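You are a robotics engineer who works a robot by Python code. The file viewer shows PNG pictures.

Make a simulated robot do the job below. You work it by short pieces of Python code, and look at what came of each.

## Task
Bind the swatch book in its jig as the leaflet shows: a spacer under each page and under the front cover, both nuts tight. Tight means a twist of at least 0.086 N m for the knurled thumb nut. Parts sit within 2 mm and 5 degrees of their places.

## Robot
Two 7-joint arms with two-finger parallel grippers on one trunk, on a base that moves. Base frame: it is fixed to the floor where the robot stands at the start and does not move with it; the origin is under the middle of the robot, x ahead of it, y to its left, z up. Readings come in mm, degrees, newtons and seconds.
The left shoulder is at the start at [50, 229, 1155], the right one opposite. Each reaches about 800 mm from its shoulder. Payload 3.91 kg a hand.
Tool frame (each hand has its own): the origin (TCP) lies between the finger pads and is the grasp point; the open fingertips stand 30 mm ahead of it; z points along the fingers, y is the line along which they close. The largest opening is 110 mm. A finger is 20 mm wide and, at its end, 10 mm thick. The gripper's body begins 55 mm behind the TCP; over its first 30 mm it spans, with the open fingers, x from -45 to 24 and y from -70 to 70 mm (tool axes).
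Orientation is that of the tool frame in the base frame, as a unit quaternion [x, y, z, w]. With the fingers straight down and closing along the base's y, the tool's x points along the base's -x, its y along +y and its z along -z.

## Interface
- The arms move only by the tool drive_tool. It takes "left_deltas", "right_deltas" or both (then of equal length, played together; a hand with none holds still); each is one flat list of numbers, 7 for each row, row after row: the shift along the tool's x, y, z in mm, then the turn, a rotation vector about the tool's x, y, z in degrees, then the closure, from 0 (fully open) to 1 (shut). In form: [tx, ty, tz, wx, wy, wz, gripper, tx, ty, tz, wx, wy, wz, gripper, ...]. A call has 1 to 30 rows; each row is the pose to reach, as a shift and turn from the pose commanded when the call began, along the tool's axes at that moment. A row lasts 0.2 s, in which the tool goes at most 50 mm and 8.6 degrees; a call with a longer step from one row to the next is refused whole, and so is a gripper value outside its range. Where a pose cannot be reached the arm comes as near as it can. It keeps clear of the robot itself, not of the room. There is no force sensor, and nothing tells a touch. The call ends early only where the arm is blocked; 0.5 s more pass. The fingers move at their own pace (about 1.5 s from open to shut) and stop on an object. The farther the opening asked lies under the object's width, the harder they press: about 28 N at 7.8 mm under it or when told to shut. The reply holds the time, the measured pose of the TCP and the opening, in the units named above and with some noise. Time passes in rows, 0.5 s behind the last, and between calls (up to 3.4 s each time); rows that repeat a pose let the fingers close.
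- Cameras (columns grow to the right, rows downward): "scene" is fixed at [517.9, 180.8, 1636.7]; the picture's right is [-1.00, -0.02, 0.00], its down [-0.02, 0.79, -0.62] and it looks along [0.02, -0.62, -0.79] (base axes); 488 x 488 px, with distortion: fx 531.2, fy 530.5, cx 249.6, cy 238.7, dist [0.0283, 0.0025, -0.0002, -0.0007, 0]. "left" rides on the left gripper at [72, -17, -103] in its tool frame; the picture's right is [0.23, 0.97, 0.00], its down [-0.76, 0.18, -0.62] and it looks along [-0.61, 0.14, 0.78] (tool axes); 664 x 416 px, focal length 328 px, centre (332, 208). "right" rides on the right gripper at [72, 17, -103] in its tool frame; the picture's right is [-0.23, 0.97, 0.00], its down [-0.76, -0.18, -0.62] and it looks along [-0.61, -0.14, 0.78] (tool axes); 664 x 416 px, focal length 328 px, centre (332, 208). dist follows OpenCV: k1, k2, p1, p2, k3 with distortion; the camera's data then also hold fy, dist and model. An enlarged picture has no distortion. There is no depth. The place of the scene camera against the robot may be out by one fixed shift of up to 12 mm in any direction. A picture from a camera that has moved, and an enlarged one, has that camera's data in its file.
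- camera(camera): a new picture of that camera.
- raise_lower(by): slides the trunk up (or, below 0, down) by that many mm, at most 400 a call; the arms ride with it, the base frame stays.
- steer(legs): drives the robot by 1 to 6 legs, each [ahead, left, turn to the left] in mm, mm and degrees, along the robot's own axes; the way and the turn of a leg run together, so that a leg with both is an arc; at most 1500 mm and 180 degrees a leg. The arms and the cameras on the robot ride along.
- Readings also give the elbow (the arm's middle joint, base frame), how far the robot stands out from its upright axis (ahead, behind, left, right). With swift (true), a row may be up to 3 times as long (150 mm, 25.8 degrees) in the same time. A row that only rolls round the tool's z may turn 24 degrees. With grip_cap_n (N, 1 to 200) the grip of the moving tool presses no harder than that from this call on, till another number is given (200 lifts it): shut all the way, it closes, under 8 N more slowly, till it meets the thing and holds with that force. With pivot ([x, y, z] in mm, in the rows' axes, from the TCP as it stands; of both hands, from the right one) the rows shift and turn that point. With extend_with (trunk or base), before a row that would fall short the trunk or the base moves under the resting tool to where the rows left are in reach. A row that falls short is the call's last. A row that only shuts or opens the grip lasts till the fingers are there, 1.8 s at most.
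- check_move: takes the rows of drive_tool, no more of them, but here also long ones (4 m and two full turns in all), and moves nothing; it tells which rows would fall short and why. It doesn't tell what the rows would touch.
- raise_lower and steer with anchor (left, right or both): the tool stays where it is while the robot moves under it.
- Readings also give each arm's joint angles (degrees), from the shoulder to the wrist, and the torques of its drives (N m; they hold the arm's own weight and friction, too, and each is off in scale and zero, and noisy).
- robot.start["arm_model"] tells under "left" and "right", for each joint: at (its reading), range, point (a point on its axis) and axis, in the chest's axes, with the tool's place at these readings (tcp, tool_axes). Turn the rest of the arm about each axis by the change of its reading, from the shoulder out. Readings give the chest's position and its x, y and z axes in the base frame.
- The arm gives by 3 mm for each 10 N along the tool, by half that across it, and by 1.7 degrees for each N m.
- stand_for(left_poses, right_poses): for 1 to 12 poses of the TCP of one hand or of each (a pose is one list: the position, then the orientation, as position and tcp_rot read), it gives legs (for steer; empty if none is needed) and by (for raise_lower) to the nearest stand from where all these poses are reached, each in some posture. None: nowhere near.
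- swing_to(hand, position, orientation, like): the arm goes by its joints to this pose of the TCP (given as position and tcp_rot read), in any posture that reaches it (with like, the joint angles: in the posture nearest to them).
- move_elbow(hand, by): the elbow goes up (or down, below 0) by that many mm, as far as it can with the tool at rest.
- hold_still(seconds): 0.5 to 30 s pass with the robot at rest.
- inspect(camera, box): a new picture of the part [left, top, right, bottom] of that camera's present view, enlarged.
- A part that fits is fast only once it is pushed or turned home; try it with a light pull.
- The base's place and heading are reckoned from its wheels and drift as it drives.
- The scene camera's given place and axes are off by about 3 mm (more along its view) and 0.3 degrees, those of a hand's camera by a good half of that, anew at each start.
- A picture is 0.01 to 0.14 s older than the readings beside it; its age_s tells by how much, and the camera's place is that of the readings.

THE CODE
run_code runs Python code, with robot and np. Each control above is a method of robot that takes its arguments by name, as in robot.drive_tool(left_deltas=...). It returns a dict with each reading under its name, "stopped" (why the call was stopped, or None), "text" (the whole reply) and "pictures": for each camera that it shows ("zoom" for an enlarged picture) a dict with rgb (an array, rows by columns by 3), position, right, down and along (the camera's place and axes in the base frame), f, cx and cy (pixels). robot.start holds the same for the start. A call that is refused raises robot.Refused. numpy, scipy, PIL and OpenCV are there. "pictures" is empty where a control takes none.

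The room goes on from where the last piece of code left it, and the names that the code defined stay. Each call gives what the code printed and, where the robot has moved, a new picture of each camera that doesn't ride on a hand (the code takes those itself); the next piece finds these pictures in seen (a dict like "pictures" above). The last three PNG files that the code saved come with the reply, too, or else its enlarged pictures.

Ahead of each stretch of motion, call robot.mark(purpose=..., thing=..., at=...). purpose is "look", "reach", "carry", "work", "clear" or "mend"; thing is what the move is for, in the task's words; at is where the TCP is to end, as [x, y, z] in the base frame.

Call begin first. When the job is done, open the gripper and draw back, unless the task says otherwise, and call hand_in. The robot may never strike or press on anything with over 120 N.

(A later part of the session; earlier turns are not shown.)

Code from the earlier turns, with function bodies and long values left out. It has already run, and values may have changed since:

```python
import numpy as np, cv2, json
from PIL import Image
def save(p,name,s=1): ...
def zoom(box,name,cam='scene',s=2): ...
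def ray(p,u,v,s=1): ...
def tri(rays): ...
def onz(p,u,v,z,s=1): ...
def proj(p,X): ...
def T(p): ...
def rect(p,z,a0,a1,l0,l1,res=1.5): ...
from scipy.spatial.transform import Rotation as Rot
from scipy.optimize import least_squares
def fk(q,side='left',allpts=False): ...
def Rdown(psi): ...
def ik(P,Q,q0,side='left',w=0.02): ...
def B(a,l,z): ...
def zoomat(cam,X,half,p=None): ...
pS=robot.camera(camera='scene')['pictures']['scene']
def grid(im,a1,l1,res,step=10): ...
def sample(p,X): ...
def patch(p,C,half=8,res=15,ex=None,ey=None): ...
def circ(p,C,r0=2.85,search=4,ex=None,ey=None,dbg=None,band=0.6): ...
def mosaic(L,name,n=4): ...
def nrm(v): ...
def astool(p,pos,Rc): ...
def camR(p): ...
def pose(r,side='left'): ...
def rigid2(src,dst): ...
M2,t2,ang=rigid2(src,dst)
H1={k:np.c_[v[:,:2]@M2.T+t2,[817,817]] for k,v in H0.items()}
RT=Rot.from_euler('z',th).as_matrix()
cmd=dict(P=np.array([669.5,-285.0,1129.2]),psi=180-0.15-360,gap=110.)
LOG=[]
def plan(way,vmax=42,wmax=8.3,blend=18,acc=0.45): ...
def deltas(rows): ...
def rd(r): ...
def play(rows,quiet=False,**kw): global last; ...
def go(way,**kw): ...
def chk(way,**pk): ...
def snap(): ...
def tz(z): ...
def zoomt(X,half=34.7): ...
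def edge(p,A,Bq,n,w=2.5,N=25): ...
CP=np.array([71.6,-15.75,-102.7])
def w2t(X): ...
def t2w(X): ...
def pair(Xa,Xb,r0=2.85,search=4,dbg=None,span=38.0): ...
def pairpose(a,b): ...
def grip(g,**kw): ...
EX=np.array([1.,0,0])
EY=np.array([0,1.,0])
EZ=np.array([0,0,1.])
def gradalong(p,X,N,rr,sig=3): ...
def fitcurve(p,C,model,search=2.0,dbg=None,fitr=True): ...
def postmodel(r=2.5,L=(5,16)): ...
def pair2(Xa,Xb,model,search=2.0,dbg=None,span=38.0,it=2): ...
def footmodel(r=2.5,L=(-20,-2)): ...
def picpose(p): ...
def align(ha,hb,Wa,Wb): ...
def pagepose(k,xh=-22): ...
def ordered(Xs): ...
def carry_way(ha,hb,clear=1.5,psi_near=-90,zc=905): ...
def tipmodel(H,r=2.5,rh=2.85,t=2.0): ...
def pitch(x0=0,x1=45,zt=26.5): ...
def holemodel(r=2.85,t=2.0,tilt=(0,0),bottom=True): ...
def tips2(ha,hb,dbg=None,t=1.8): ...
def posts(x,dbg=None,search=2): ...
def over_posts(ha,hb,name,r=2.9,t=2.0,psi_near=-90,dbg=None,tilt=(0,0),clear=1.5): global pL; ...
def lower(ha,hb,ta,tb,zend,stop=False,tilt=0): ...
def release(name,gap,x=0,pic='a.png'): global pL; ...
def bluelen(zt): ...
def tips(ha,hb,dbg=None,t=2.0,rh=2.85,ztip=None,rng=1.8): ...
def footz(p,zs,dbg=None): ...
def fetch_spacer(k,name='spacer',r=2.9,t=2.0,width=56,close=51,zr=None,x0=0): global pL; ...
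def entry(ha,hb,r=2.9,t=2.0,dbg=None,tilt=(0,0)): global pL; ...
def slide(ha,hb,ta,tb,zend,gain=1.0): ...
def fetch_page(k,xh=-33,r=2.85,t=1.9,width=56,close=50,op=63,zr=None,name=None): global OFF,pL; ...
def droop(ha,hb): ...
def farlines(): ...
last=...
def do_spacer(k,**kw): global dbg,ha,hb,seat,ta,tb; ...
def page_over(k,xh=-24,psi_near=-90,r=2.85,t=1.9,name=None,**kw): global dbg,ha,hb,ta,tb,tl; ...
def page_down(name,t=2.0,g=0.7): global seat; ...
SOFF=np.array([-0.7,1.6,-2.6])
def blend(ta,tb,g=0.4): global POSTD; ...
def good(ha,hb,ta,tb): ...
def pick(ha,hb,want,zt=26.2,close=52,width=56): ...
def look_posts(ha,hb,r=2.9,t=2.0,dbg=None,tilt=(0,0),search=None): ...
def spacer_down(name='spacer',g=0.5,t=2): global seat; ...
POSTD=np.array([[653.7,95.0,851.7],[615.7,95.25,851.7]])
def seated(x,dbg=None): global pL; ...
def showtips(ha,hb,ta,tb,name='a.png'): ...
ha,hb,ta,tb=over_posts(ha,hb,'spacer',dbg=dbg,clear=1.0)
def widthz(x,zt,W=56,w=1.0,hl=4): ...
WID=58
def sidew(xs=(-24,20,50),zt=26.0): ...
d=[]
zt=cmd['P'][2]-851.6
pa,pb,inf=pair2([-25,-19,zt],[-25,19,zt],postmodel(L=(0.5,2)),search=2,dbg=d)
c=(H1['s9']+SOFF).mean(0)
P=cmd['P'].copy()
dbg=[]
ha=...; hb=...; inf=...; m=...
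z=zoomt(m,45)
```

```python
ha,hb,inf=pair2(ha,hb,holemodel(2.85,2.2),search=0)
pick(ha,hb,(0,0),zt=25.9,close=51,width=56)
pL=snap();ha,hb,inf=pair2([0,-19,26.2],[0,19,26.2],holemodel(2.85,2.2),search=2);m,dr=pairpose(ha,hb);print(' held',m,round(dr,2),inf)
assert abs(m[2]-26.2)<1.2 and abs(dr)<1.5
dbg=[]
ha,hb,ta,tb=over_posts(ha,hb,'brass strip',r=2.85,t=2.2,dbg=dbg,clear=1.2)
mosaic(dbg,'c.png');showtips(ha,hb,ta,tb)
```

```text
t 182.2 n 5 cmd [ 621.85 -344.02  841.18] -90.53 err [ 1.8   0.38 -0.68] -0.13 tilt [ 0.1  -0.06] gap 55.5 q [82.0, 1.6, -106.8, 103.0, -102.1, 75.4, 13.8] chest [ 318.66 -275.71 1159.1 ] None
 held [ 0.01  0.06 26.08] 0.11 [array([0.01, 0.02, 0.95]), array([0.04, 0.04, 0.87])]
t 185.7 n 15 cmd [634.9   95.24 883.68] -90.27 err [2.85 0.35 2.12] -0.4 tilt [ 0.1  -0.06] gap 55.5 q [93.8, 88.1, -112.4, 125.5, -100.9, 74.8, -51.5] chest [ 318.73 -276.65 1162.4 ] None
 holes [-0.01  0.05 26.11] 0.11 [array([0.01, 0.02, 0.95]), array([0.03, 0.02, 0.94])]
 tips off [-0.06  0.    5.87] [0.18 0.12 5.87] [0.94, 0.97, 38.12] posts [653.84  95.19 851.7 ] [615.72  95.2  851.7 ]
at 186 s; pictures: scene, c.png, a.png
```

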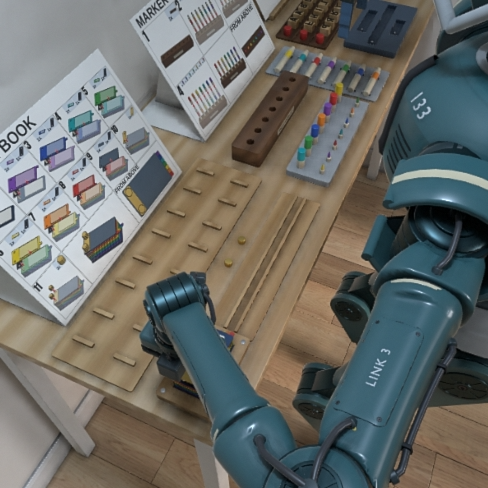

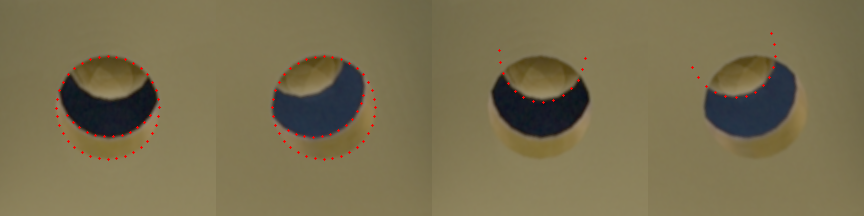

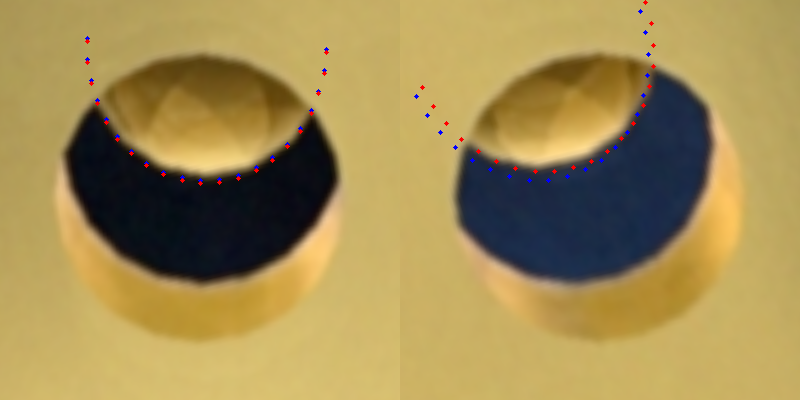

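```python
lower(ha,hb,*blend(ta+[0.1,0,0],tb+[0.1,0,0],0.5),877.1)
pL=snap();save(zoomt(np.array([0,0,26.]),50),'b.png',1.0)
d=[];zt=cmd['P'][2]-851.6
pa,pb,inf=pair2([0,-19,zt],[0,19,zt],postmodel(L=None),search=1,dbg=d);print(pa,pb,inf,t2w((pa+pb)/2));print(widthz(0,26.2,56,1.2,2))
release('brass strip',64);print(widthz(0,28,56,1.2,2),widthz(25,30.5,58))
pa,pb,inf=pair2([0,-19,zt],[0,19,zt],postmodel(L=None),search=1,dbg=d);print(pa,pb,inf,t2w(pa),t2w(pb))
zN=zoomat('scene',B(688,-170,812),22,pS);save(zN,'c.png',2)
```

```text
t 186.5 n 3 cmd [634.86  95.15 877.1 ] -90.09 err [ 2.95 -0.73  0.  ] -0.17 tilt [ 0.03 -0.16] gap 55.5 q [92.9, 87.7, -112.9, 125.1, -101.6, 73.6, -50.8] chest [ 318.87 -276.71 1162.4 ] None
[  0.34 -19.03  25.5 ] [ 0.18 18.97 25.5 ] [array([0.14, 0.02, 0.83]), array([0.17, 0.02, 0.83])] [634.89  94.89 851.6 ]
[-28.07  28.86  24.09]
[-28.25  27.78  27.94] [-28.81  28.99  30.96]
[  0.33 -19.04  25.39] [ 0.11 18.96 25.39] [array([0.06, 0.02, 1.  ]), array([0.05, 0.04, 0.95])] [653.9   94.79 851.71] [615.9   95.07 851.71]
at 188 s; pictures: scene, b.png, a.png, c.png
```

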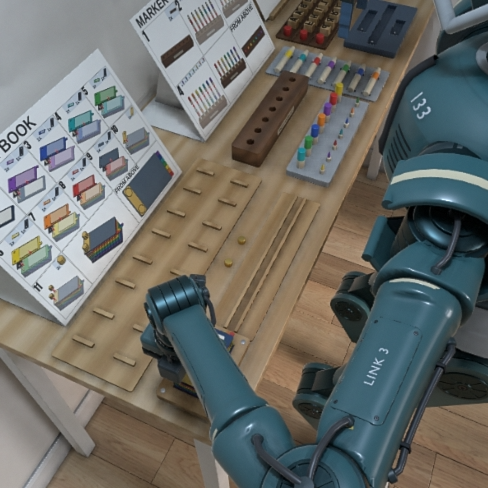

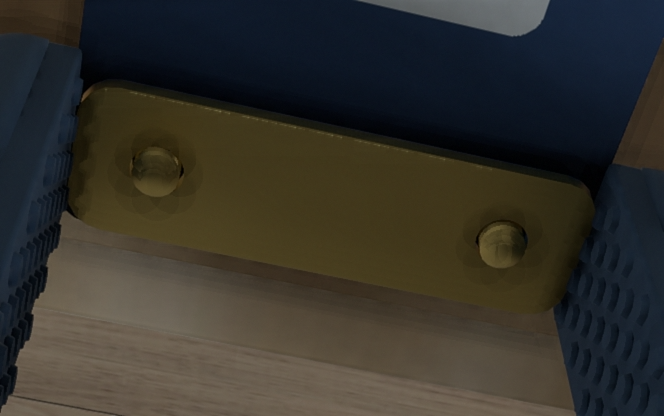

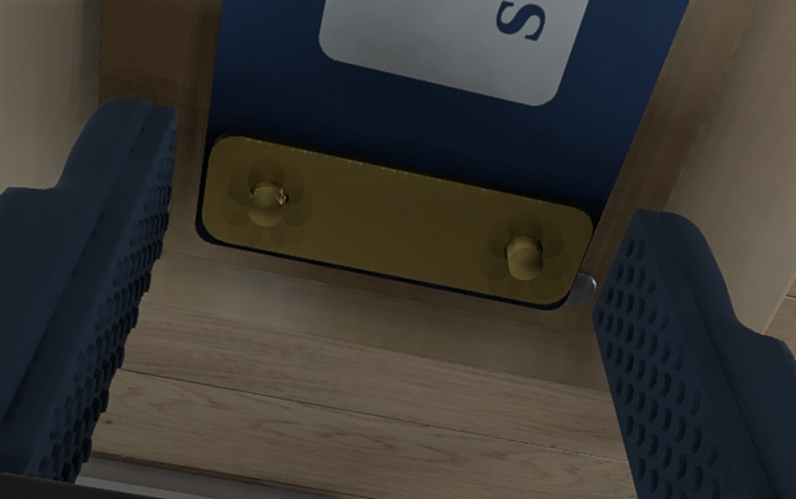

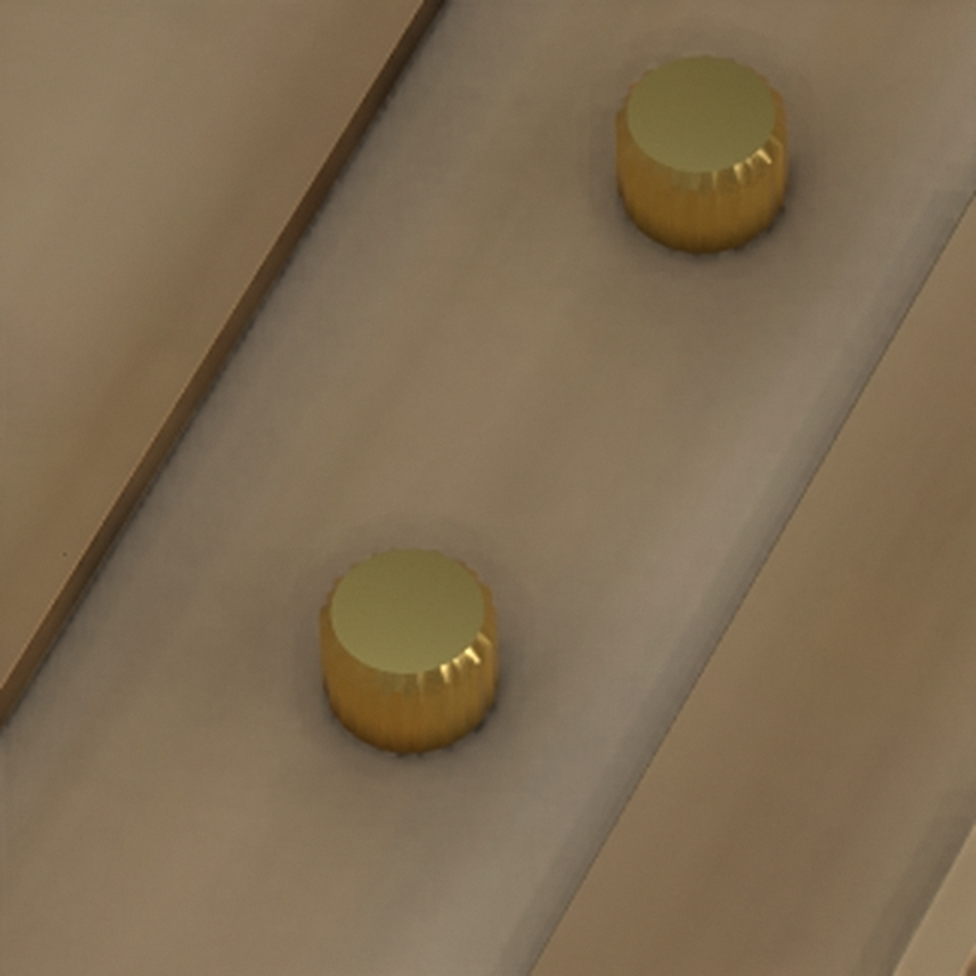

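```python
dbg=[];NS=[]
for u,v in((408,611),(702,113)):
    C=onz(zN,u,v,814,2);c,r_,e,inl=circ(zN,C,r0=6.6,search=0,band=0.8);NS.append(T(c));print(T(c),r_,e,inl)
NS=np.array(NS);span=np.linalg.norm(NS[0]-NS[1])/1.0033;print(span)
NUT=np.c_[NS[:,:2]@M2.T+t2,[811.3,811.3]]+[-0.9,1.9,0];print(NUT)
# outline check: diameter and height
im=cv2.resize(zN['rgb'],None,fx=4,fy=4,interpolation=cv2.INTER_CUBIC)
a=np.linspace(0,2*np.pi,60)
for c in NS:
    for r_,dz,col in((6.6,0,(255,0,0)),(7.7,-1.2,(0,255,0)),(7.7,-11,(0,0,255)),(7.0,-12,(255,0,255))):
        for uv in proj(zN,B(*c)+np.c_[r_*np.cos(a),r_*np.sin(a),dz+0*a])*4: cv2.circle(im,(int(uv[0]),int(uv[1])),1,col,-1)
Image.fromarray(im[1020:1580,550:1100]).resize((880,896)).save('a.png')
```

```text
[ 687.75 -153.84  814.  ] 6.63348796952273 0.04150002540605513 0.7638888888888888
[ 687.71 -213.72  814.  ] 6.594924022359084 0.04536326523893619 0.7916666666666666
59.677475788992794
[[ 690.75 -155.85  811.3 ]
 [ 690.37 -215.73  811.3 ]]
at 188 s; pictures: a.png
```

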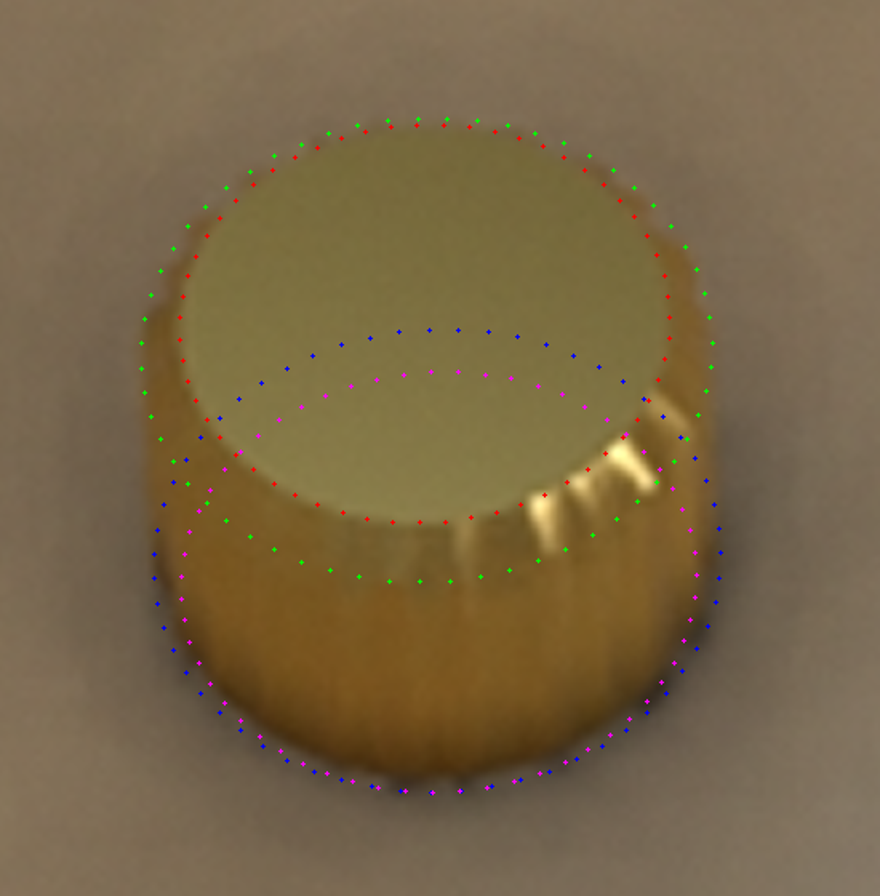

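```python
P=cmd['P'].copy();c=NUT[0]
way=[(P[0],P[1],900,cmd['psi'],64,30,10),(c[0],c[1],882,10,26,42,16),(c[0],c[1],854,10,26,12)]
rows=plan(way,wmax=8.55);print(len(rows),robot.check_move(left_deltas=deltas(rows))['text'])
robot.mark(purpose='reach',thing='knurled thumb nut',at=list(B(c[0],c[1],833)))
play(rows)
pL=snap();save(pL,'a.png',1.3);dbg=[]
def nuttop(X,r0=6.6,search=3,dbg=None):
    z=zoomt(X);C,r_,e,inl=circ(z,X,r0=r0,search=search,ex=EY,ey=-EX,band=0.5)
    if dbg is not None:
        P_=np.clip(patch(z,C+[2,0,0],14,15,EY,-EX),0,255);P_=(255*(P_/255)**0.6).astype(np.uint8).copy()
        for a in np.linspace(0,2*np.pi,30): cv2.circle(P_,(int(210+15*r_*np.cos(a)),int(240+15*r_*np.sin(a))),1,(255,0,0),-1)
        dbg.append(P_)
    return C,r_,e,inl
o=[nuttop(w2t(n),dbg=dbg) for n in NUT];k=span/np.linalg.norm(o[0][0]-o[1][0])
for x in o: print(x,CP+(x[0]-CP)*k,x[1]*k,t2w(CP+(x[0]-CP)*k))
mosaic(dbg,'b.png',2)
```

```text
16 every row is in reach
t 191.5 n 16 cmd [ 690.75 -155.85  854.  ] 10.0 err [ 2.24 -1.81 -0.2 ] 0.03 tilt [-0.08 -0.14] gap 26.3 q [85.8, 36.8, -108.1, 115.2, -102.0, 73.0, 90.9] chest [ 319.12 -276.27 1160.1 ] None
(array([ 1.03,  0.24, 42.7 ]), np.float64(6.763344151989894), 0.11019557233748767, 0.5277777777777778) [ 0.85  0.28 43.08] 6.781028823374645 [ 691.63 -155.99  810.92]
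(array([-9.4 , 58.84, 42.7 ]), np.float64(6.543588157292734), 0.017422542442853572, 0.8611111111111112) [-9.61 59.04 43.08] 6.560698214630985 [ 691.53 -215.66  810.92]
at 192 s; pictures: scene, a.png, b.png
```

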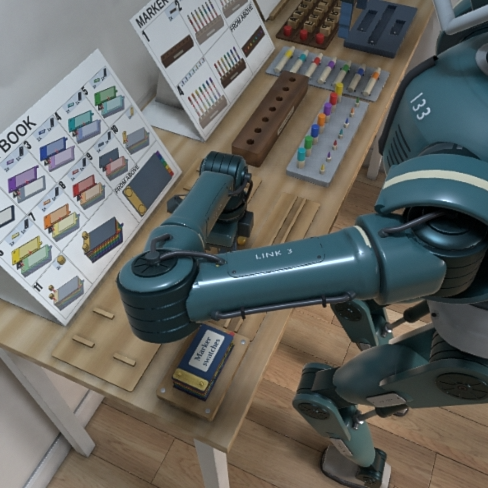

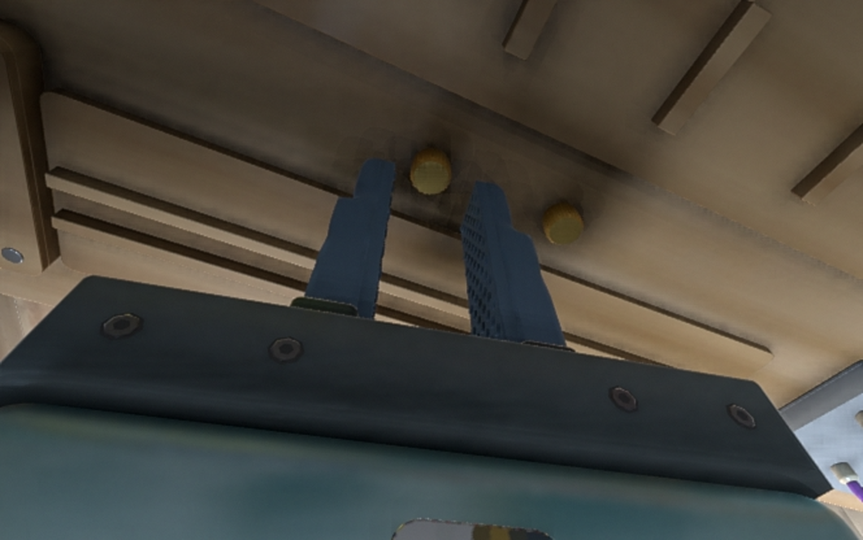

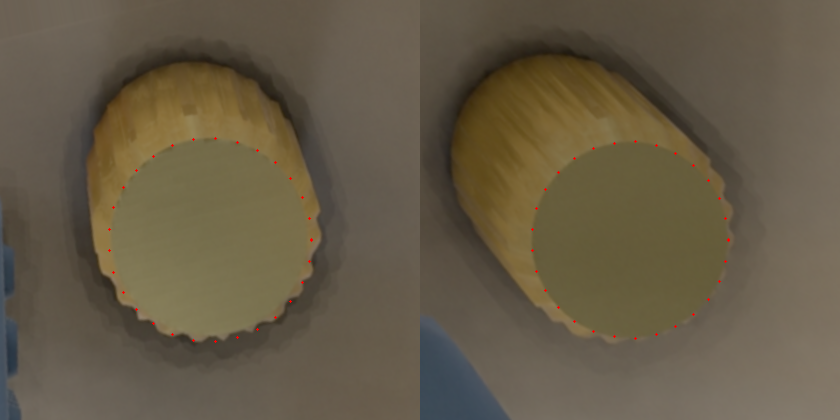

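```python
def topmodel(r=6.57,half=95):
    def m(C):
        v=-nrm((C-CP)*[1,1,0]);s=np.cross(EZ,v);a=np.radians(np.linspace(-half,half,61));N=np.cos(a)[:,None]*v+np.sin(a)[:,None]*s
        return C+r*N,N
    m.view=False;return m
def nutfit(X,search=2.0,dbg=None,fitr=False):
    z=zoomt(X);C,dr,e,inl=fitcurve(z,X,topmodel(),search=search,fitr=fitr)
    if dbg is not None:
        P_=np.clip(patch(z,C+[2,0,0],14,15,EY,-EX),0,255);P_=(255*(P_/255)**0.6).astype(np.uint8).copy()
        for a in np.linspace(0,2*np.pi,30): cv2.circle(P_,(int(210+15*(6.57+dr)*np.cos(a)),int(240+15*(6.57+dr)*np.sin(a))),1,(255,0,0),-1)
        dbg.append(P_)
    return C,round(dr,2),round(e,3),round(inl,2)
dbg=[]
o=[nutfit(x[0],1.0,dbg,True) for x in o];k=span/np.linalg.norm(o[0][0]-o[1][0])
N_=[CP+(x[0]-CP)*k for x in o];print(o,N_)
NUT=np.array([t2w(n) for n in N_]);print(NUT)
G=t2w(N_[0]-[0,0,21.5])
rows=plan([(G[0],G[1],G[2]+9,10,26,12,5),(*G,10,24,7)],acc=0.2)
play(np.vstack([rows,rows[-1]]))
pL=snap();n=nutfit(np.array([0,0,21.5]),2,dbg,True);print(n)
mosaic(dbg,'b.png',3)
```

```text
[(array([ 1.25,  0.19, 42.7 ]), np.float64(-0.01), 0.01, 0.98), (array([-9.41, 58.86, 42.7 ]), np.float64(-0.02), 0.008, 1.0)] [array([ 1.18,  0.21, 42.84]), array([-9.48, 58.92, 42.84])]
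[[ 691.95 -155.85  811.16]
 [ 691.64 -215.53  811.16]]
t 192.4 n 4 cmd [ 691.95 -155.85  832.66] 10.0 err [ 1.7  -1.31 -1.06] -0.1 tilt [-0.22 -0.06] gap 24.1 q [83.6, 35.9, -110.1, 112.9, -104.6, 70.4, 90.7] chest [ 318.18 -276.89 1162.8 ] None
(array([-0.26,  0.76, 21.5 ]), np.float64(0.03), 0.008, 1.0)
at 192 s; pictures: scene, b.png
```

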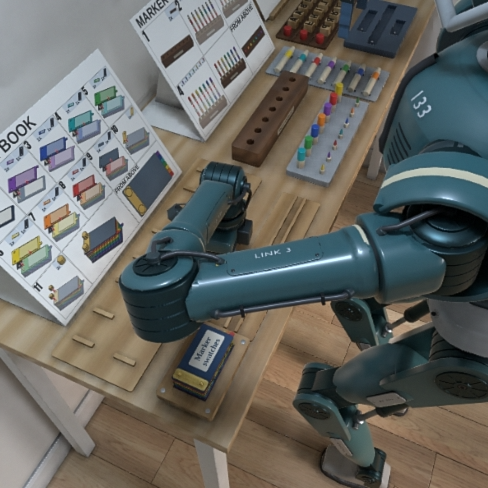

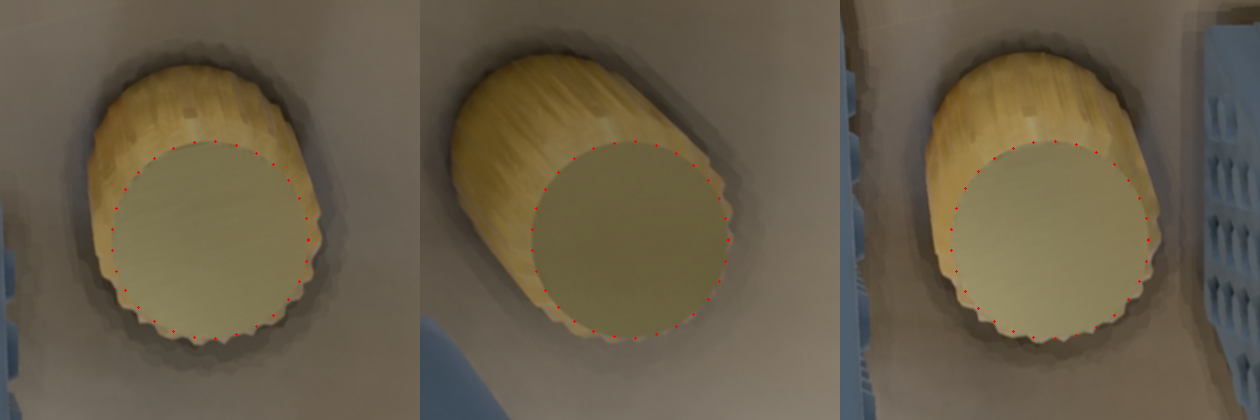

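```python
grip(10.5)
assert 12.5<last['left_finger_gap']<17
pL=snap();dbg=[];n=nutfit(np.array([0,0,21.3]),1.5,dbg,True);print(n)
PF=np.array([653.85,95.2]);PN=np.array([615.85,95.35])
P=cmd['P'].copy()
way=[(P[0],P[1],892,10,10.5,28,18),(*PF,916,120,10.5,42,10),(*PF,900,120,10.5,8)]
rows=plan(way,wmax=8.55);print(rows[:, :4].round(0).tolist());txt=robot.check_move(left_deltas=deltas(rows))['text'];print(txt);assert 'every row' in txt
robot.mark(purpose='carry',thing='knurled thumb nut',at=list(B(*PF,883)))
play(rows)
pL=snap();n=nutfit(np.array([0,0,21.3]),1.5,dbg,True);print(n)
save(zoomt(np.array([5,8,40.]),65),'a.png',1.5)
Xs=w2t([[*PF,851.7],[*PN,851.7]])
pa,pb,inf=pair2(*Xs,postmodel(L=None),search=2,dbg=None);print(pa,pb,inf,t2w(pa),t2w(pb))
mosaic(dbg,'b.png',2)
```

```text
t 193.2 n 1 cmd [ 691.95 -155.85  832.66] 10.0 err [ 1.83 -1.36 -0.96] -0.1 tilt [-0.19 -0.17] gap 14.6 q [83.6, 35.9, -110.0, 112.9, -104.6, 70.3, 90.7] chest [ 318.09 -276.93 1162.8 ] None
(array([ 0.07,  0.06, 21.3 ]), np.float64(-0.13), 0.027, 0.72)
[[692.0, -156.0, 843.0, 10.0], [692.0, -156.0, 868.0, 10.0], [691.0, -147.0, 891.0, 14.0], [688.0, -129.0, 895.0, 22.0], [685.0, -110.0, 896.0, 30.0], [682.0, -92.0, 898.0, 38.0], [679.0, -73.0, 900.0, 46.0], [677.0, -54.0, 902.0, 54.0], [674.0, -36.0, 903.0, 63.0], [671.0, -17.0, 905.0, 71.0], [668.0, 2.0, 907.0, 79.0], [665.0, 20.0, 909.0, 87.0], [662.0, 39.0, 911.0, 95.0], [660.0, 58.0, 912.0, 104.0], [657.0, 76.0, 914.0, 112.0], [655.0, 91.0, 915.0, 118.0], [654.0, 95.0, 907.0, 120.0], [654.0, 95.0, 900.0, 120.0]]
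every row is in reach
t 197.2 n 18 cmd [653.85  95.2  900.  ] 120.0 err [ 1.86 -1.22  1.3 ] -0.03 tilt [-0.07  0.15] gap 14.5 q [88.7, 85.7, -103.1, 123.0, -98.3, 78.2, 158.4] chest [ 319.04 -276.85 1161.3 ] None
(array([-0.12, -0.03, 21.3 ]), np.float64(0.03), 0.009, 0.85)
[-0.25  0.46 52.53] [ 17.56 -33.11  52.53] [array([-0.19,  0.09,  0.54]), array([0.08, 0.02, 1.  ])] [654.38  95.21 847.47] [616.4   93.85 847.47]
at 197 s; pictures: scene, a.png, b.png
```

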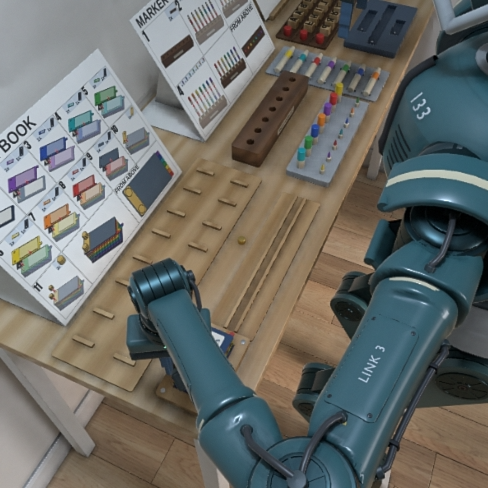

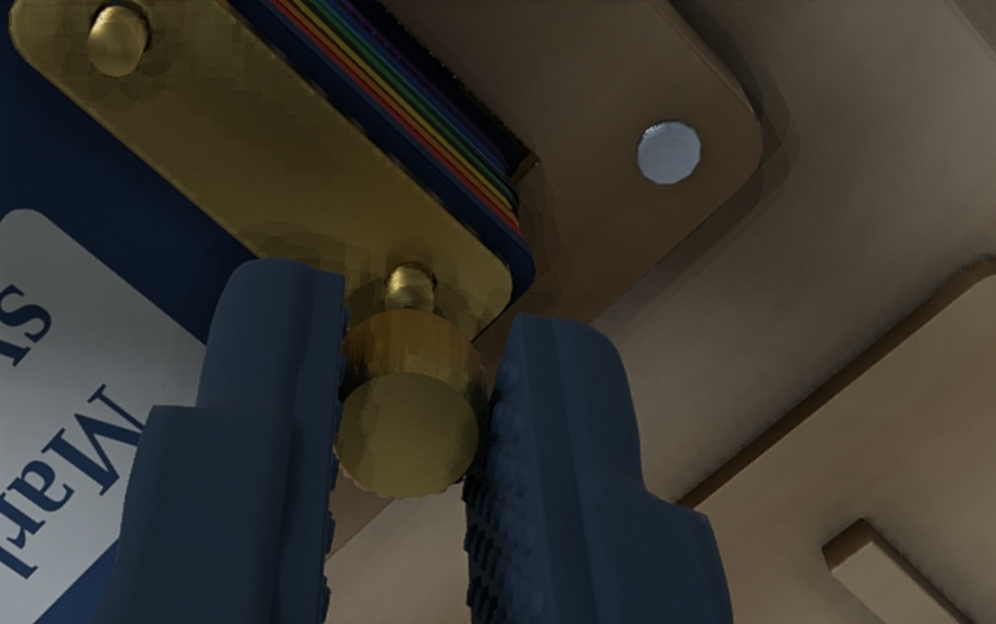

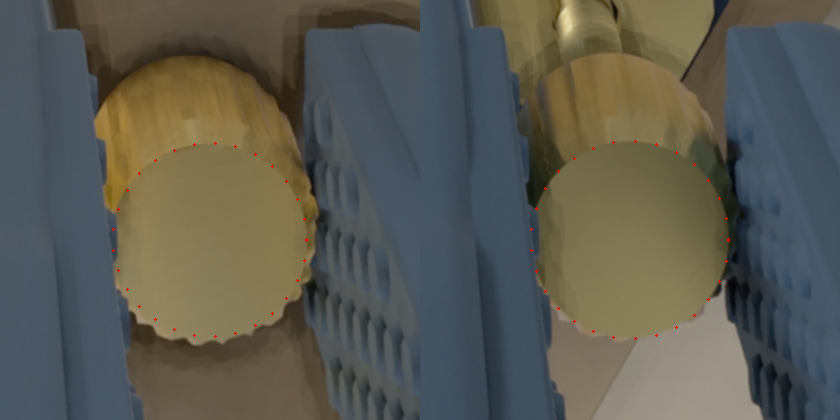

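```python
dbg=[]
fa,fb,inf=pair2(*w2t([[*PF,849.1],[*PN,849.1]]),footmodel(L=(-2.5,-0.3)),search=1,dbg=dbg);print(fa,fb,inf,t2w(fa),t2w(fb))
mosaic(dbg,'c.png')
SCR=np.array([[675.0,117.5,815.6],[595.0,117.9,815.6]])
def screwfit(X,dbg=None):
    z=zoomt(X);return circ(z,X,r0=4.0,search=2.5,ex=EY,ey=-EX,dbg=dbg)
print(t2w(screwfit(w2t(SCR[0]))[0]))
go([(*PF,889,120,10.5,6,2),(*PF,883.2,120,10.5,2)],acc=0.12)
pL=snap();dbg=[];n=nutfit(np.array([0,0,21.3]),1.0,dbg,True);print(n,last['left_joint torques'])
X=w2t([*PN,851.7]);o=fitcurve(zoomt(X),X,postmodel(L=None),search=2.5,fitr=False);print('other post',o,t2w(o[0]))
s=screwfit(w2t(SCR[0]));print(s,t2w(s[0]))
save(zoomt(np.array([8,0,30.]),65),'a.png',1.5)
```

```text
[ 0.09  0.14 51.09] [ 19.59 -32.48  51.09] [array([-0.01,  0.03,  0.83]), array([-0.  ,  0.01,  0.93])] [653.92  95.35 848.91] [615.93  95.92 848.91]
[675.34 118.24 815.6 ]
t 198.4 n 5 cmd [653.85  95.2  883.2 ] 120.0 err [ 2.   -0.29  1.2 ] -0.03 tilt [-0.07  0.15] gap 14.5 q [86.6, 84.8, -104.1, 122.0, -100.0, 75.6, 158.6] chest [ 318.81 -276.84 1161.4 ] None
(array([ 0.13, -0.02, 21.3 ]), np.float64(0.03), 0.008, 0.9) [3.84, 1.6, 4.9, 3.63, 0.08, -0.58, 0.06]
other post (array([ 19.43, -32.59,  31.5 ]), np.float64(5.055789245984589e-06), 0.009337278264833987, 1.0) [615.91  95.73 851.7 ]
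(array([ 9.67, 29.33, 67.6 ]), np.float64(3.788242857116682), 0.04012919420330752, 0.8194444444444444) [674.42 118.24 815.6 ]
at 198 s; pictures: scene, c.png, a.png
```

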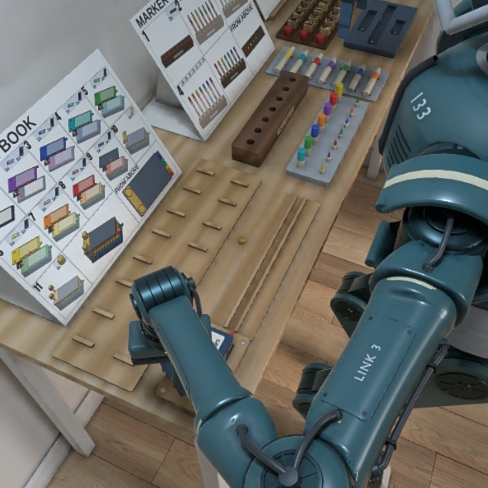

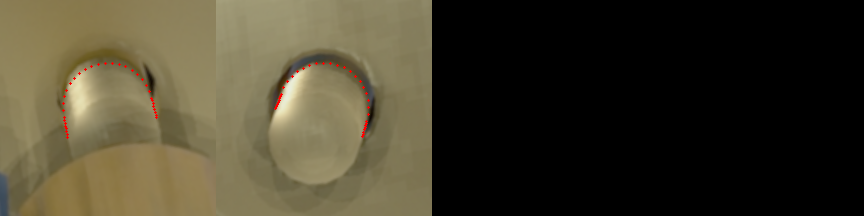

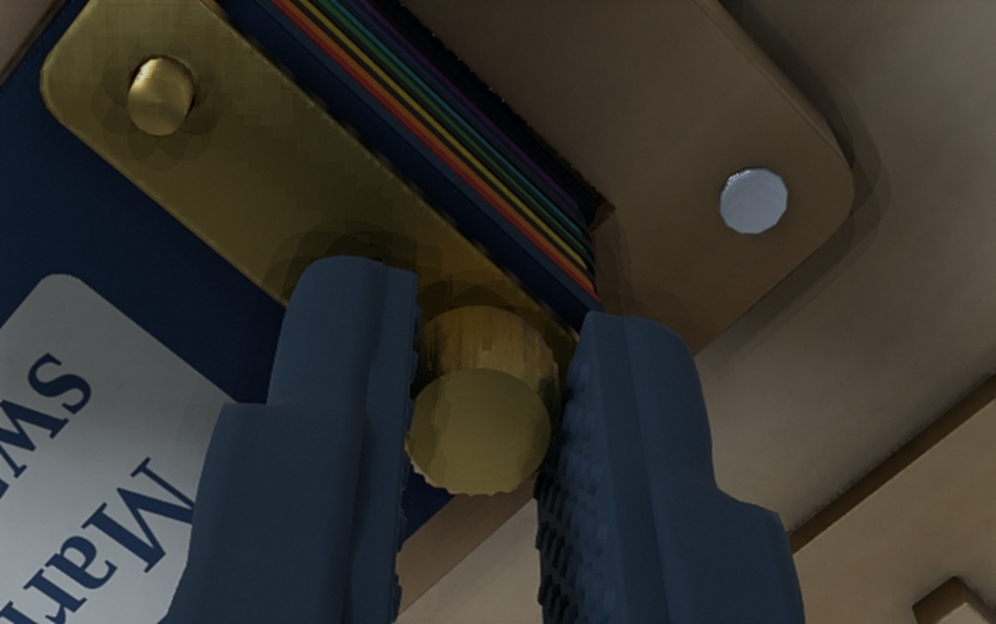

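```python
def fkw(r):
    P,R=fk(r['left_joint angles']);A=np.array(r['chest axes']).T
    P=T(np.array(r['chest position'])+A@P);R=RT.T@A@R
    return P,np.degrees(R[:2,2])
for l in LOG[-26:]:
    P,tl_=fkw(l[5]);print(l[0],round(l[1]),'fk',P-l[0],tl_,'rd',l[2]-l[0],l[5]['left_joint torques'])
```

```text
[634.92  94.3  868.4 ] -90 fk [ 2.32 -1.26  1.53] [0.16 0.06] rd [ 3.81 -0.26  1.  ] [4.55, 0.77, 5.51, 3.12, -0.07, -0.2, 0.02]
[ 835.65 -222.67  857.  ] 99 fk [ 1.12 -2.19 -0.56] [-0.06 -0.22] rd [ 1.74 -1.34  0.5 ] [13.55, 0.6, 5.87, 1.88, -0.19, -0.25, 0.02]
[ 836.18 -221.42  840.34] 99 fk [ 1.98 -1.44  0.13] [-0.01 -0.18] rd [ 1.64  0.52 -0.54] [13.86, 0.51, 5.84, 2.09, -0.12, -0.12, 0.04]
[634.63  71.92 882.99] -91 fk [ 2.54 -0.59  0.36] [-0.1 -0.1] rd [ 1.55 -0.03  0.11] [4.84, 1.27, 5.35, 3.09, -0.13, -0.27, 0.07]
[634.99  72.19 869.61] -91 fk [ 3.09 -0.43  0.75] [-0.07 -0.11] rd [ 2.79 -1.25  0.39] [4.67, 0.56, 5.18, 2.93, -0.17, -0.29, 0.06]
[634.99  72.19 869.61] -91 fk [ 2.67 -0.34  0.31] [-0.17 -0.1 ] rd [ 2.79 -1.25  0.29] [5.02, 0.93, 5.31, 3.22, -0.08, -0.22, 0.02]
[ 623.39 -311.37  857.  ] -90 fk [ 2.1  -0.3  -0.93] [-0.16  0.06] rd [ 1.72 -0.91 -0.7 ] [10.02, 0.57, 6.11, 3.24, -0.19, -0.28, 0.07]
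[ 623.78 -311.53  840.93] -90 fk [ 2.77 -2.39 -0.57] [-0.18 -0.  ] rd [ 1.06 -1.4   0.27] [9.98, 0.68, 6.0, 3.18, -0.13, -0.21, 0.03]
[634.79  94.74 883.8 ] -91 fk [ 2.29 -2.09 -0.16] [ 0.22 -0.07] rd [ 2.06 -1.38  0.7 ] [4.38, 0.19, 5.57, 2.92, -0.07, -0.22, 0.05]
[634.99  94.85 872.1 ] -91 fk [ 2.5  -2.38  2.79] [0.57 0.13] rd [ 1.77 -1.53  4.8 ] [2.93, 0.56, 4.01, 2.63, -0.08, -0.6, 0.0]
[634.99  94.85 872.1 ] -91 fk [ 2.64 -2.81 -0.32] [ 0.08 -0.  ] rd [ 3.02 -0.89  0.3 ] [4.69, 0.83, 5.49, 2.93, 0.01, -0.17, -0.01]
[ 757.35 -181.11  857.  ] -90 fk [ 1.61 -0.51 -0.76] [-0.08  0.13] rd [ 2.35 -1.9  -0.7 ] [11.62, 1.4, 6.09, 2.21, -0.16, -0.3, -0.02]
[ 757.1  -180.69  840.93] -90 fk [ 2.83 -0.73  0.32] [-0.01  0.14] rd [ 3.71 -1.85  1.27] [11.98, 1.17, 6.21, 2.43, -0.09, -0.23, 0.01]
[634.64  70.24 883.55] -90 fk [ 1.77 -0.21 -0.02] [-0.18  0.11] rd [ 2.55 -0.21 -0.45] [5.09, 0.57, 5.39, 3.14, -0.14, -0.28, 0.06]
[634.75  70.27 873.8 ] -90 fk [ 1.92 -0.41  0.11] [-0.06  0.11] rd [ 1.84 -0.59  0.7 ] [4.61, 0.09, 5.06, 3.03, -0.16, -0.3, 0.08]
[634.75  70.27 873.8 ] -90 fk [ 1.43 -0.4  -0.35] [-0.16  0.11] rd [ 1.74 -0.63  0.4 ] [4.91, 0.52, 5.38, 3.09, -0.08, -0.21, 0.02]
[ 622.15 -343.59  857.  ] -90 fk [ 1.66  0.21 -0.82] [ 0.04 -0.  ] rd [ 1.82 -0.56  0.4 ] [10.1, 0.93, 6.33, 3.21, -0.12, -0.25, 0.05]
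[ 621.85 -344.02  841.18] -91 fk [ 1.95 -0.06 -0.38] [ 0.11 -0.08] rd [ 1.8   0.38 -0.68] [10.11, 0.22, 6.16, 3.13, -0.13, -0.22, 0.04]
[634.9   95.24 883.68] -90 fk [ 1.82 -1.    1.08] [ 0.02 -0.09] rd [2.85 0.35 2.12] [4.32, 0.02, 5.43, 2.72, -0.18, -0.31, 0.07]
[634.86  95.15 877.1 ] -90 fk [ 1.74 -1.18  0.9 ] [-0.02 -0.14] rd [ 2.95 -0.73  0.  ] [4.44, 0.45, 5.35, 3.07, -0.16, -0.27, 0.06]
[634.86  95.15 877.1 ] -90 fk [ 1.65 -1.22  0.9 ] [-0.02 -0.14] rd [ 2.86 -0.77  0.1 ] [4.53, 0.75, 5.48, 3.01, -0.07, -0.22, 0.03]
[ 690.75 -155.85  854.  ] 10 fk [ 1.59 -1.12 -1.09] [-0.24  0.01] rd [ 2.24 -1.81 -0.2 ] [10.47, 1.3, 5.83, 3.17, -0.12, -0.21, 0.0]
[ 691.95 -155.85  832.66] 10 fk [ 1.41 -0.69 -1.5 ] [-0.16  0.01] rd [ 1.7  -1.31 -1.06] [10.48, 1.14, 5.76, 3.24, -0.19, -0.24, 0.06]
[ 691.95 -155.85  832.66] 10 fk [ 1.72 -1.47 -1.02] [-0.08 -0.17] rd [ 1.83 -1.36 -0.96] [10.26, 1.56, 5.73, 3.32, -0.13, -0.21, 0.03]
[653.85  95.2  900.  ] 120 fk [ 1.75 -1.14  0.79] [0.01 0.31] rd [ 1.86 -1.22  1.3 ] [4.93, 1.81, 5.67, 3.0, -0.17, -0.25, 0.04]
[653.85  95.2  883.2 ] 120 fk [ 2.31 -1.11  1.74] [0.01 0.31] rd [ 2.   -0.29  1.2 ] [3.84, 1.6, 4.9, 3.63, 0.08, -0.58, 0.06]
at 198 s; pictures: none, as the robot has not moved
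```

```python
def wrench(r,base):
    q=r['left_joint angles'];P,R,pts=fk(q,allpts=True);J=[]
    for i in range(7):
        q2=np.array(q,float);q2[i]+=0.01;P2,R2=fk(q2);J.append((P2-P+0*R[:,2])/np.radians(0.01)/1000+np.cross(Rot.from_matrix(R2@R.T).as_rotvec()/np.radians(0.01),R[:,2]*0.031))
    d=np.array(r['left_joint torques'])-base;W=np.array([1/.25,1/.4,1/.15,1/.15,1/.05,1/.05])
    return -np.linalg.lstsq(np.array(J)[:6]*W[:,None],d[:6]*W,rcond=None)[0]
BASE=np.array([5.05,1.2,5.55,3.0,-0.13,-0.24,0.04])
print(wrench(last,BASE))
def turn(d,dz=0,step=20):
    n=int(np.ceil(abs(d)/step))+1;s=np.r_[0.5,np.ones(n-2),0.5];s=np.cumsum(s)/s.sum()
    return np.array([np.r_[cmd['P']+[0,0,dz*f],cmd['psi']+d*f,cmd['gap']] for f in s])
def state(pic='a.png'):
    global pL
    P,tl_=fkw(last);print('  fk err',P-cmd['P'],'F',wrench(last,BASE),'tq',last['left_joint torques'],'gap',last['left_finger_gap'])
    pL=snap();d=[];n=nutfit(np.array([0,0,21.3]),1.0,d,True);print('  nut',n);save(zoomt(np.array([5,0,30.]),65),pic,1.2);return d[0]
robot.mark(purpose='work',thing='knurled thumb nut',at=list(B(*cmd['P'])))
D=[state()]
play(turn(-160));D.append(state());mosaic(D,'b.png',2)
```

```text
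[-0.41  1.81  3.37]
  fk err [ 2.31 -1.11  1.74] F [-0.41  1.81  3.37] tq [3.84, 1.6, 4.9, 3.63, 0.08, -0.58, 0.06] gap 14.5
  nut (array([ 0.14, -0.02, 21.3 ]), np.float64(0.02), 0.01, 0.92)
t 200.6 n 9 cmd [653.85  95.2  883.2 ] -40.0 err [ 2.11 -0.79  0.7 ] -0.18 tilt [-0.03 -0.23] gap 14.5 q [80.6, 84.9, -98.6, 121.6, -100.2, 75.0, -1.9] chest [ 318.76 -277.73 1164.9 ] None
  fk err [ 2.6  -2.08  1.19] F [ 0.76 -1.17  2.02] tq [3.84, 3.54, 4.86, 2.67, -0.21, 0.01, 0.01] gap 14.5
  nut (array([ 0.12, -0.01, 21.3 ]), np.float64(0.0), 0.021, 0.87)
at 201 s; pictures: scene, a.png, b.png
```

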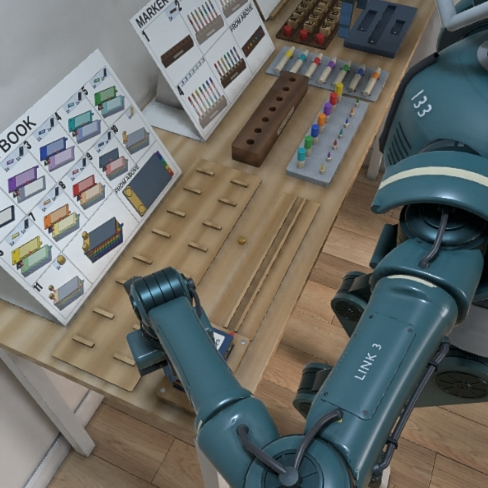

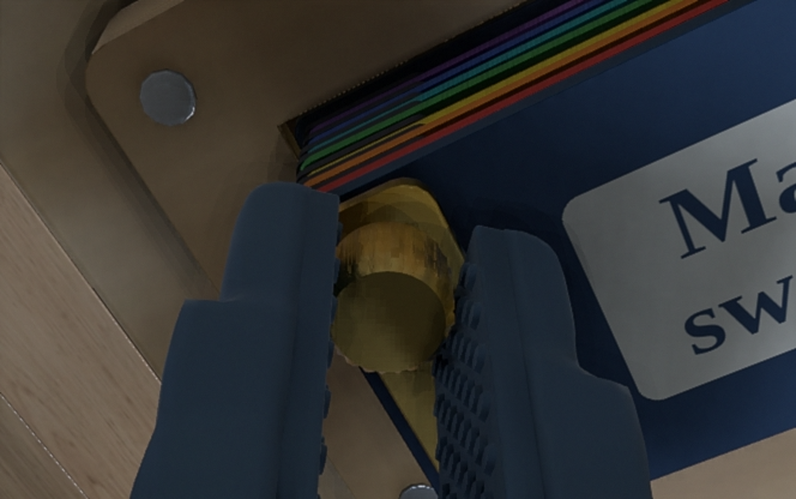

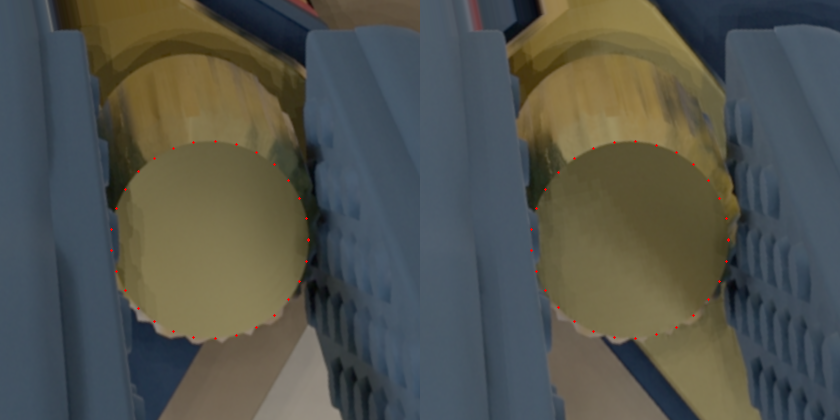

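```python
rows=turn(-162,-0.5)
try: play(rows)
except robot.Refused as e:
    print('refused',e);play(turn(-162))
D.append(state());mosaic(D,'b.png',3)
```

```text
t 203.0 n 10 cmd [653.85  95.2  882.7 ] -202.0 err [ 2.09 -1.02  1.5 ] -0.54 tilt [ 0.   -0.11] gap 14.5 q [74.2, 85.0, -92.0, 121.8, -100.7, 75.6, -164.1] chest [ 318.68 -277.55 1164.9 ] None
  fk err [ 1.53 -2.17  1.32] F [-0.54  0.37  2.04] tq [4.22, 3.68, 5.22, 3.21, -0.16, -0.45, 0.05] gap 14.5
  nut (array([ 0.05, -0.01, 21.3 ]), np.float64(0.03), 0.022, 0.9)
at 204 s; pictures: scene, a.png, b.png
```

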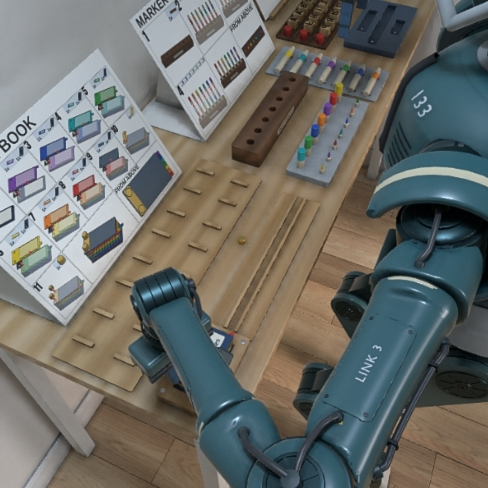

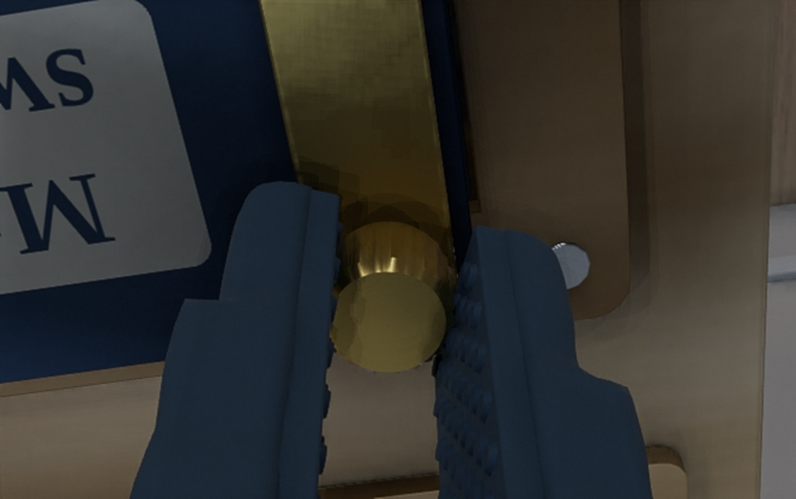

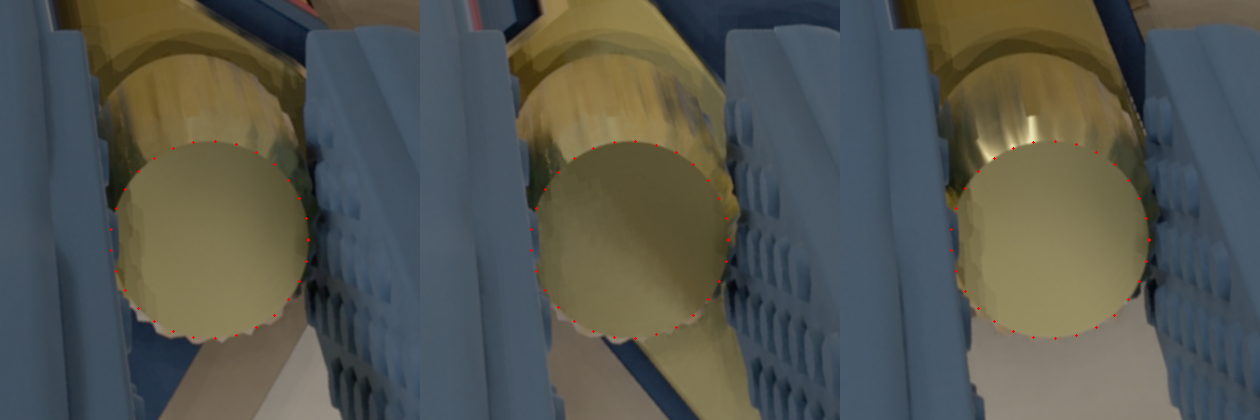

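```python
def nutz():
    """height of the held nut's top over the posts' tip centre, from the other post"""
    X=w2t([*OTHER,851.7]);o=fitcurve(zoomt(X),X,postmodel(L=None),search=2.0,fitr=False);return o
def rewind(psi_to,dz=0.4,close=10.5):
    g0=np.r_[cmd['P'],cmd['psi'],22.]
    d=psi_to-cmd['psi'];rows=turn(d,dz,23.5);rows[:,4]=22
    play(np.vstack([g0,rows]))
OTHER=PN
print(nutz())
rewind(120)
pL=snap();d=[];n=nutfit(np.array([0,0,21.3]),2.0,d,True);print('nut',n,'other',nutz());save(zoomt(np.array([8,0,30.]),65),'a.png',1.5);mosaic(d,'b.png',1)
```

```text
(array([ 35.2 , -14.13,  31.  ]), np.float64(8.767032876720288e-06), 0.011329319820419199, 0.9512195121951219)
t 207.8 n 16 cmd [653.85  95.2  883.1 ] 120.0 err [ 2.29 -0.71  1.5 ] 0.06 tilt [0.15 0.07] gap 22.4 q [60.6, 84.7, -78.4, 121.7, -101.8, 76.4, 158.6] chest [ 319.25 -275.56 1167.  ] None
nut (array([ 0.61,  0.31, 21.3 ]), np.float64(0.06), 0.008, 0.98) other (array([ 19.75, -32.49,  31.4 ]), np.float64(1.4015706729512327e-05), 0.022246868411059464, 1.0)
at 208 s; pictures: scene, a.png, b.png
```

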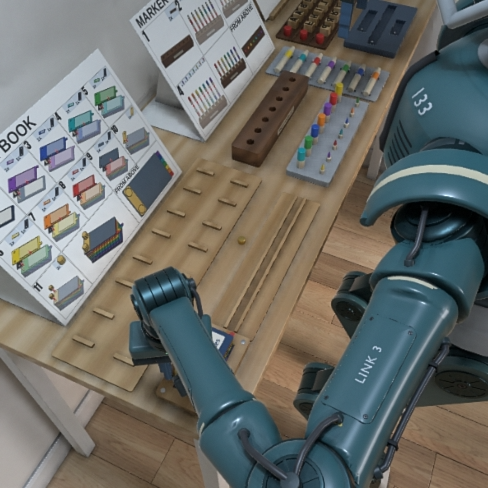

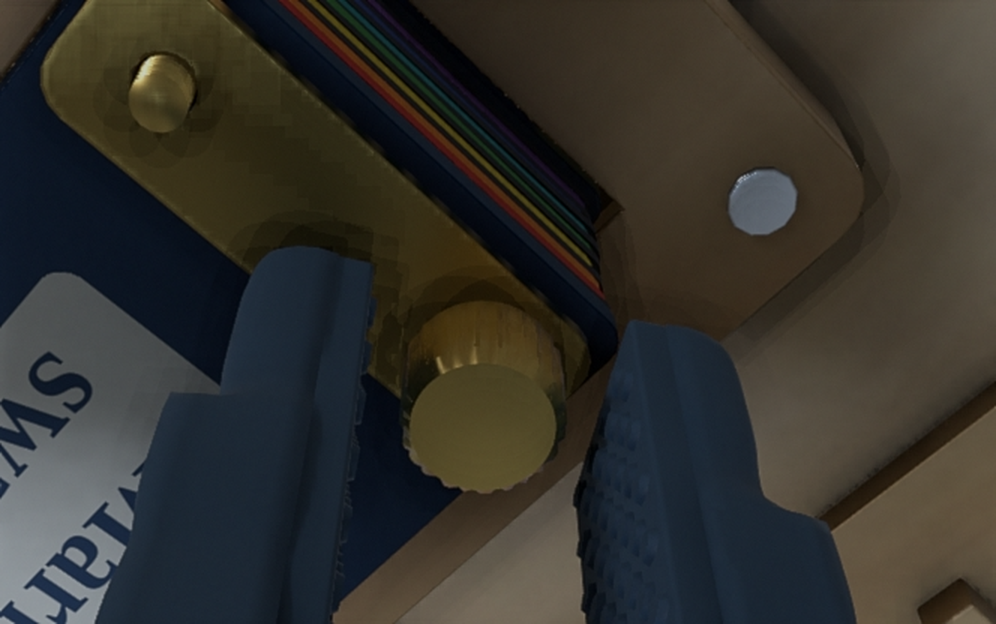

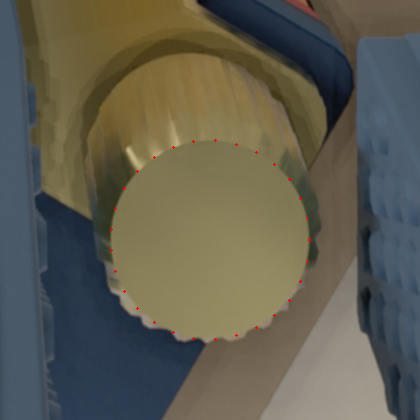

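```python
def screwmodel(r=3.8):
    a=np.linspace(0,2*np.pi,72,endpoint=False);N=np.c_[np.cos(a),np.sin(a),0*a]
    def m(C): return C+r*N,N
    m.view=False;return m
def height(post,other,scr,nz=21.3,otheris='post'):
    X=w2t([*other,851.7]);a=fitcurve(zoomt(X),X,postmodel(L=None),search=2.0,fitr=False)[0]
    s=screwfit(w2t(scr))[0];n=nutfit(np.array([0,0,nz]),2.0,None,False)[0]
    def f(p):
        R=Rdown(cmd['psi']+p[3]);P=cmd['P']+p[:3];o=[]
        for W,M in(([*other,851.7],a),(scr,s),([*post,p[4]],n)):
            X=(np.array(W)-P)@R;o+=list((CP+(X-CP)*(M[2]-CP[2])/(X[2]-CP[2])-M)[:2])
        return np.r_[np.array(o)/0.08,p[2]/1.0,p[3]/0.5]
    r=least_squares(f,[0,0,0,0,862]);return r.x,r.fun
SCR=np.array([[674.85,118.2,815.6],[594.85,118.4,815.6]])
print(height(PF,PN,SCR[0]));print(last['left_elbow'],T(last['left_elbow']))
```

```text
(array([  0.09,  -0.84,  -0.74,   0.23, 861.18]), array([ 0.02, -0.28, -0.22, -0.63,  0.21,  0.91, -0.74,  0.45]))
[485.2, 75.7, 1148.1] [ 417.05  259.26 1148.1 ]
at 208 s; pictures: 941_zoom.png, 942_zoom.png, 943_zoom.png
```

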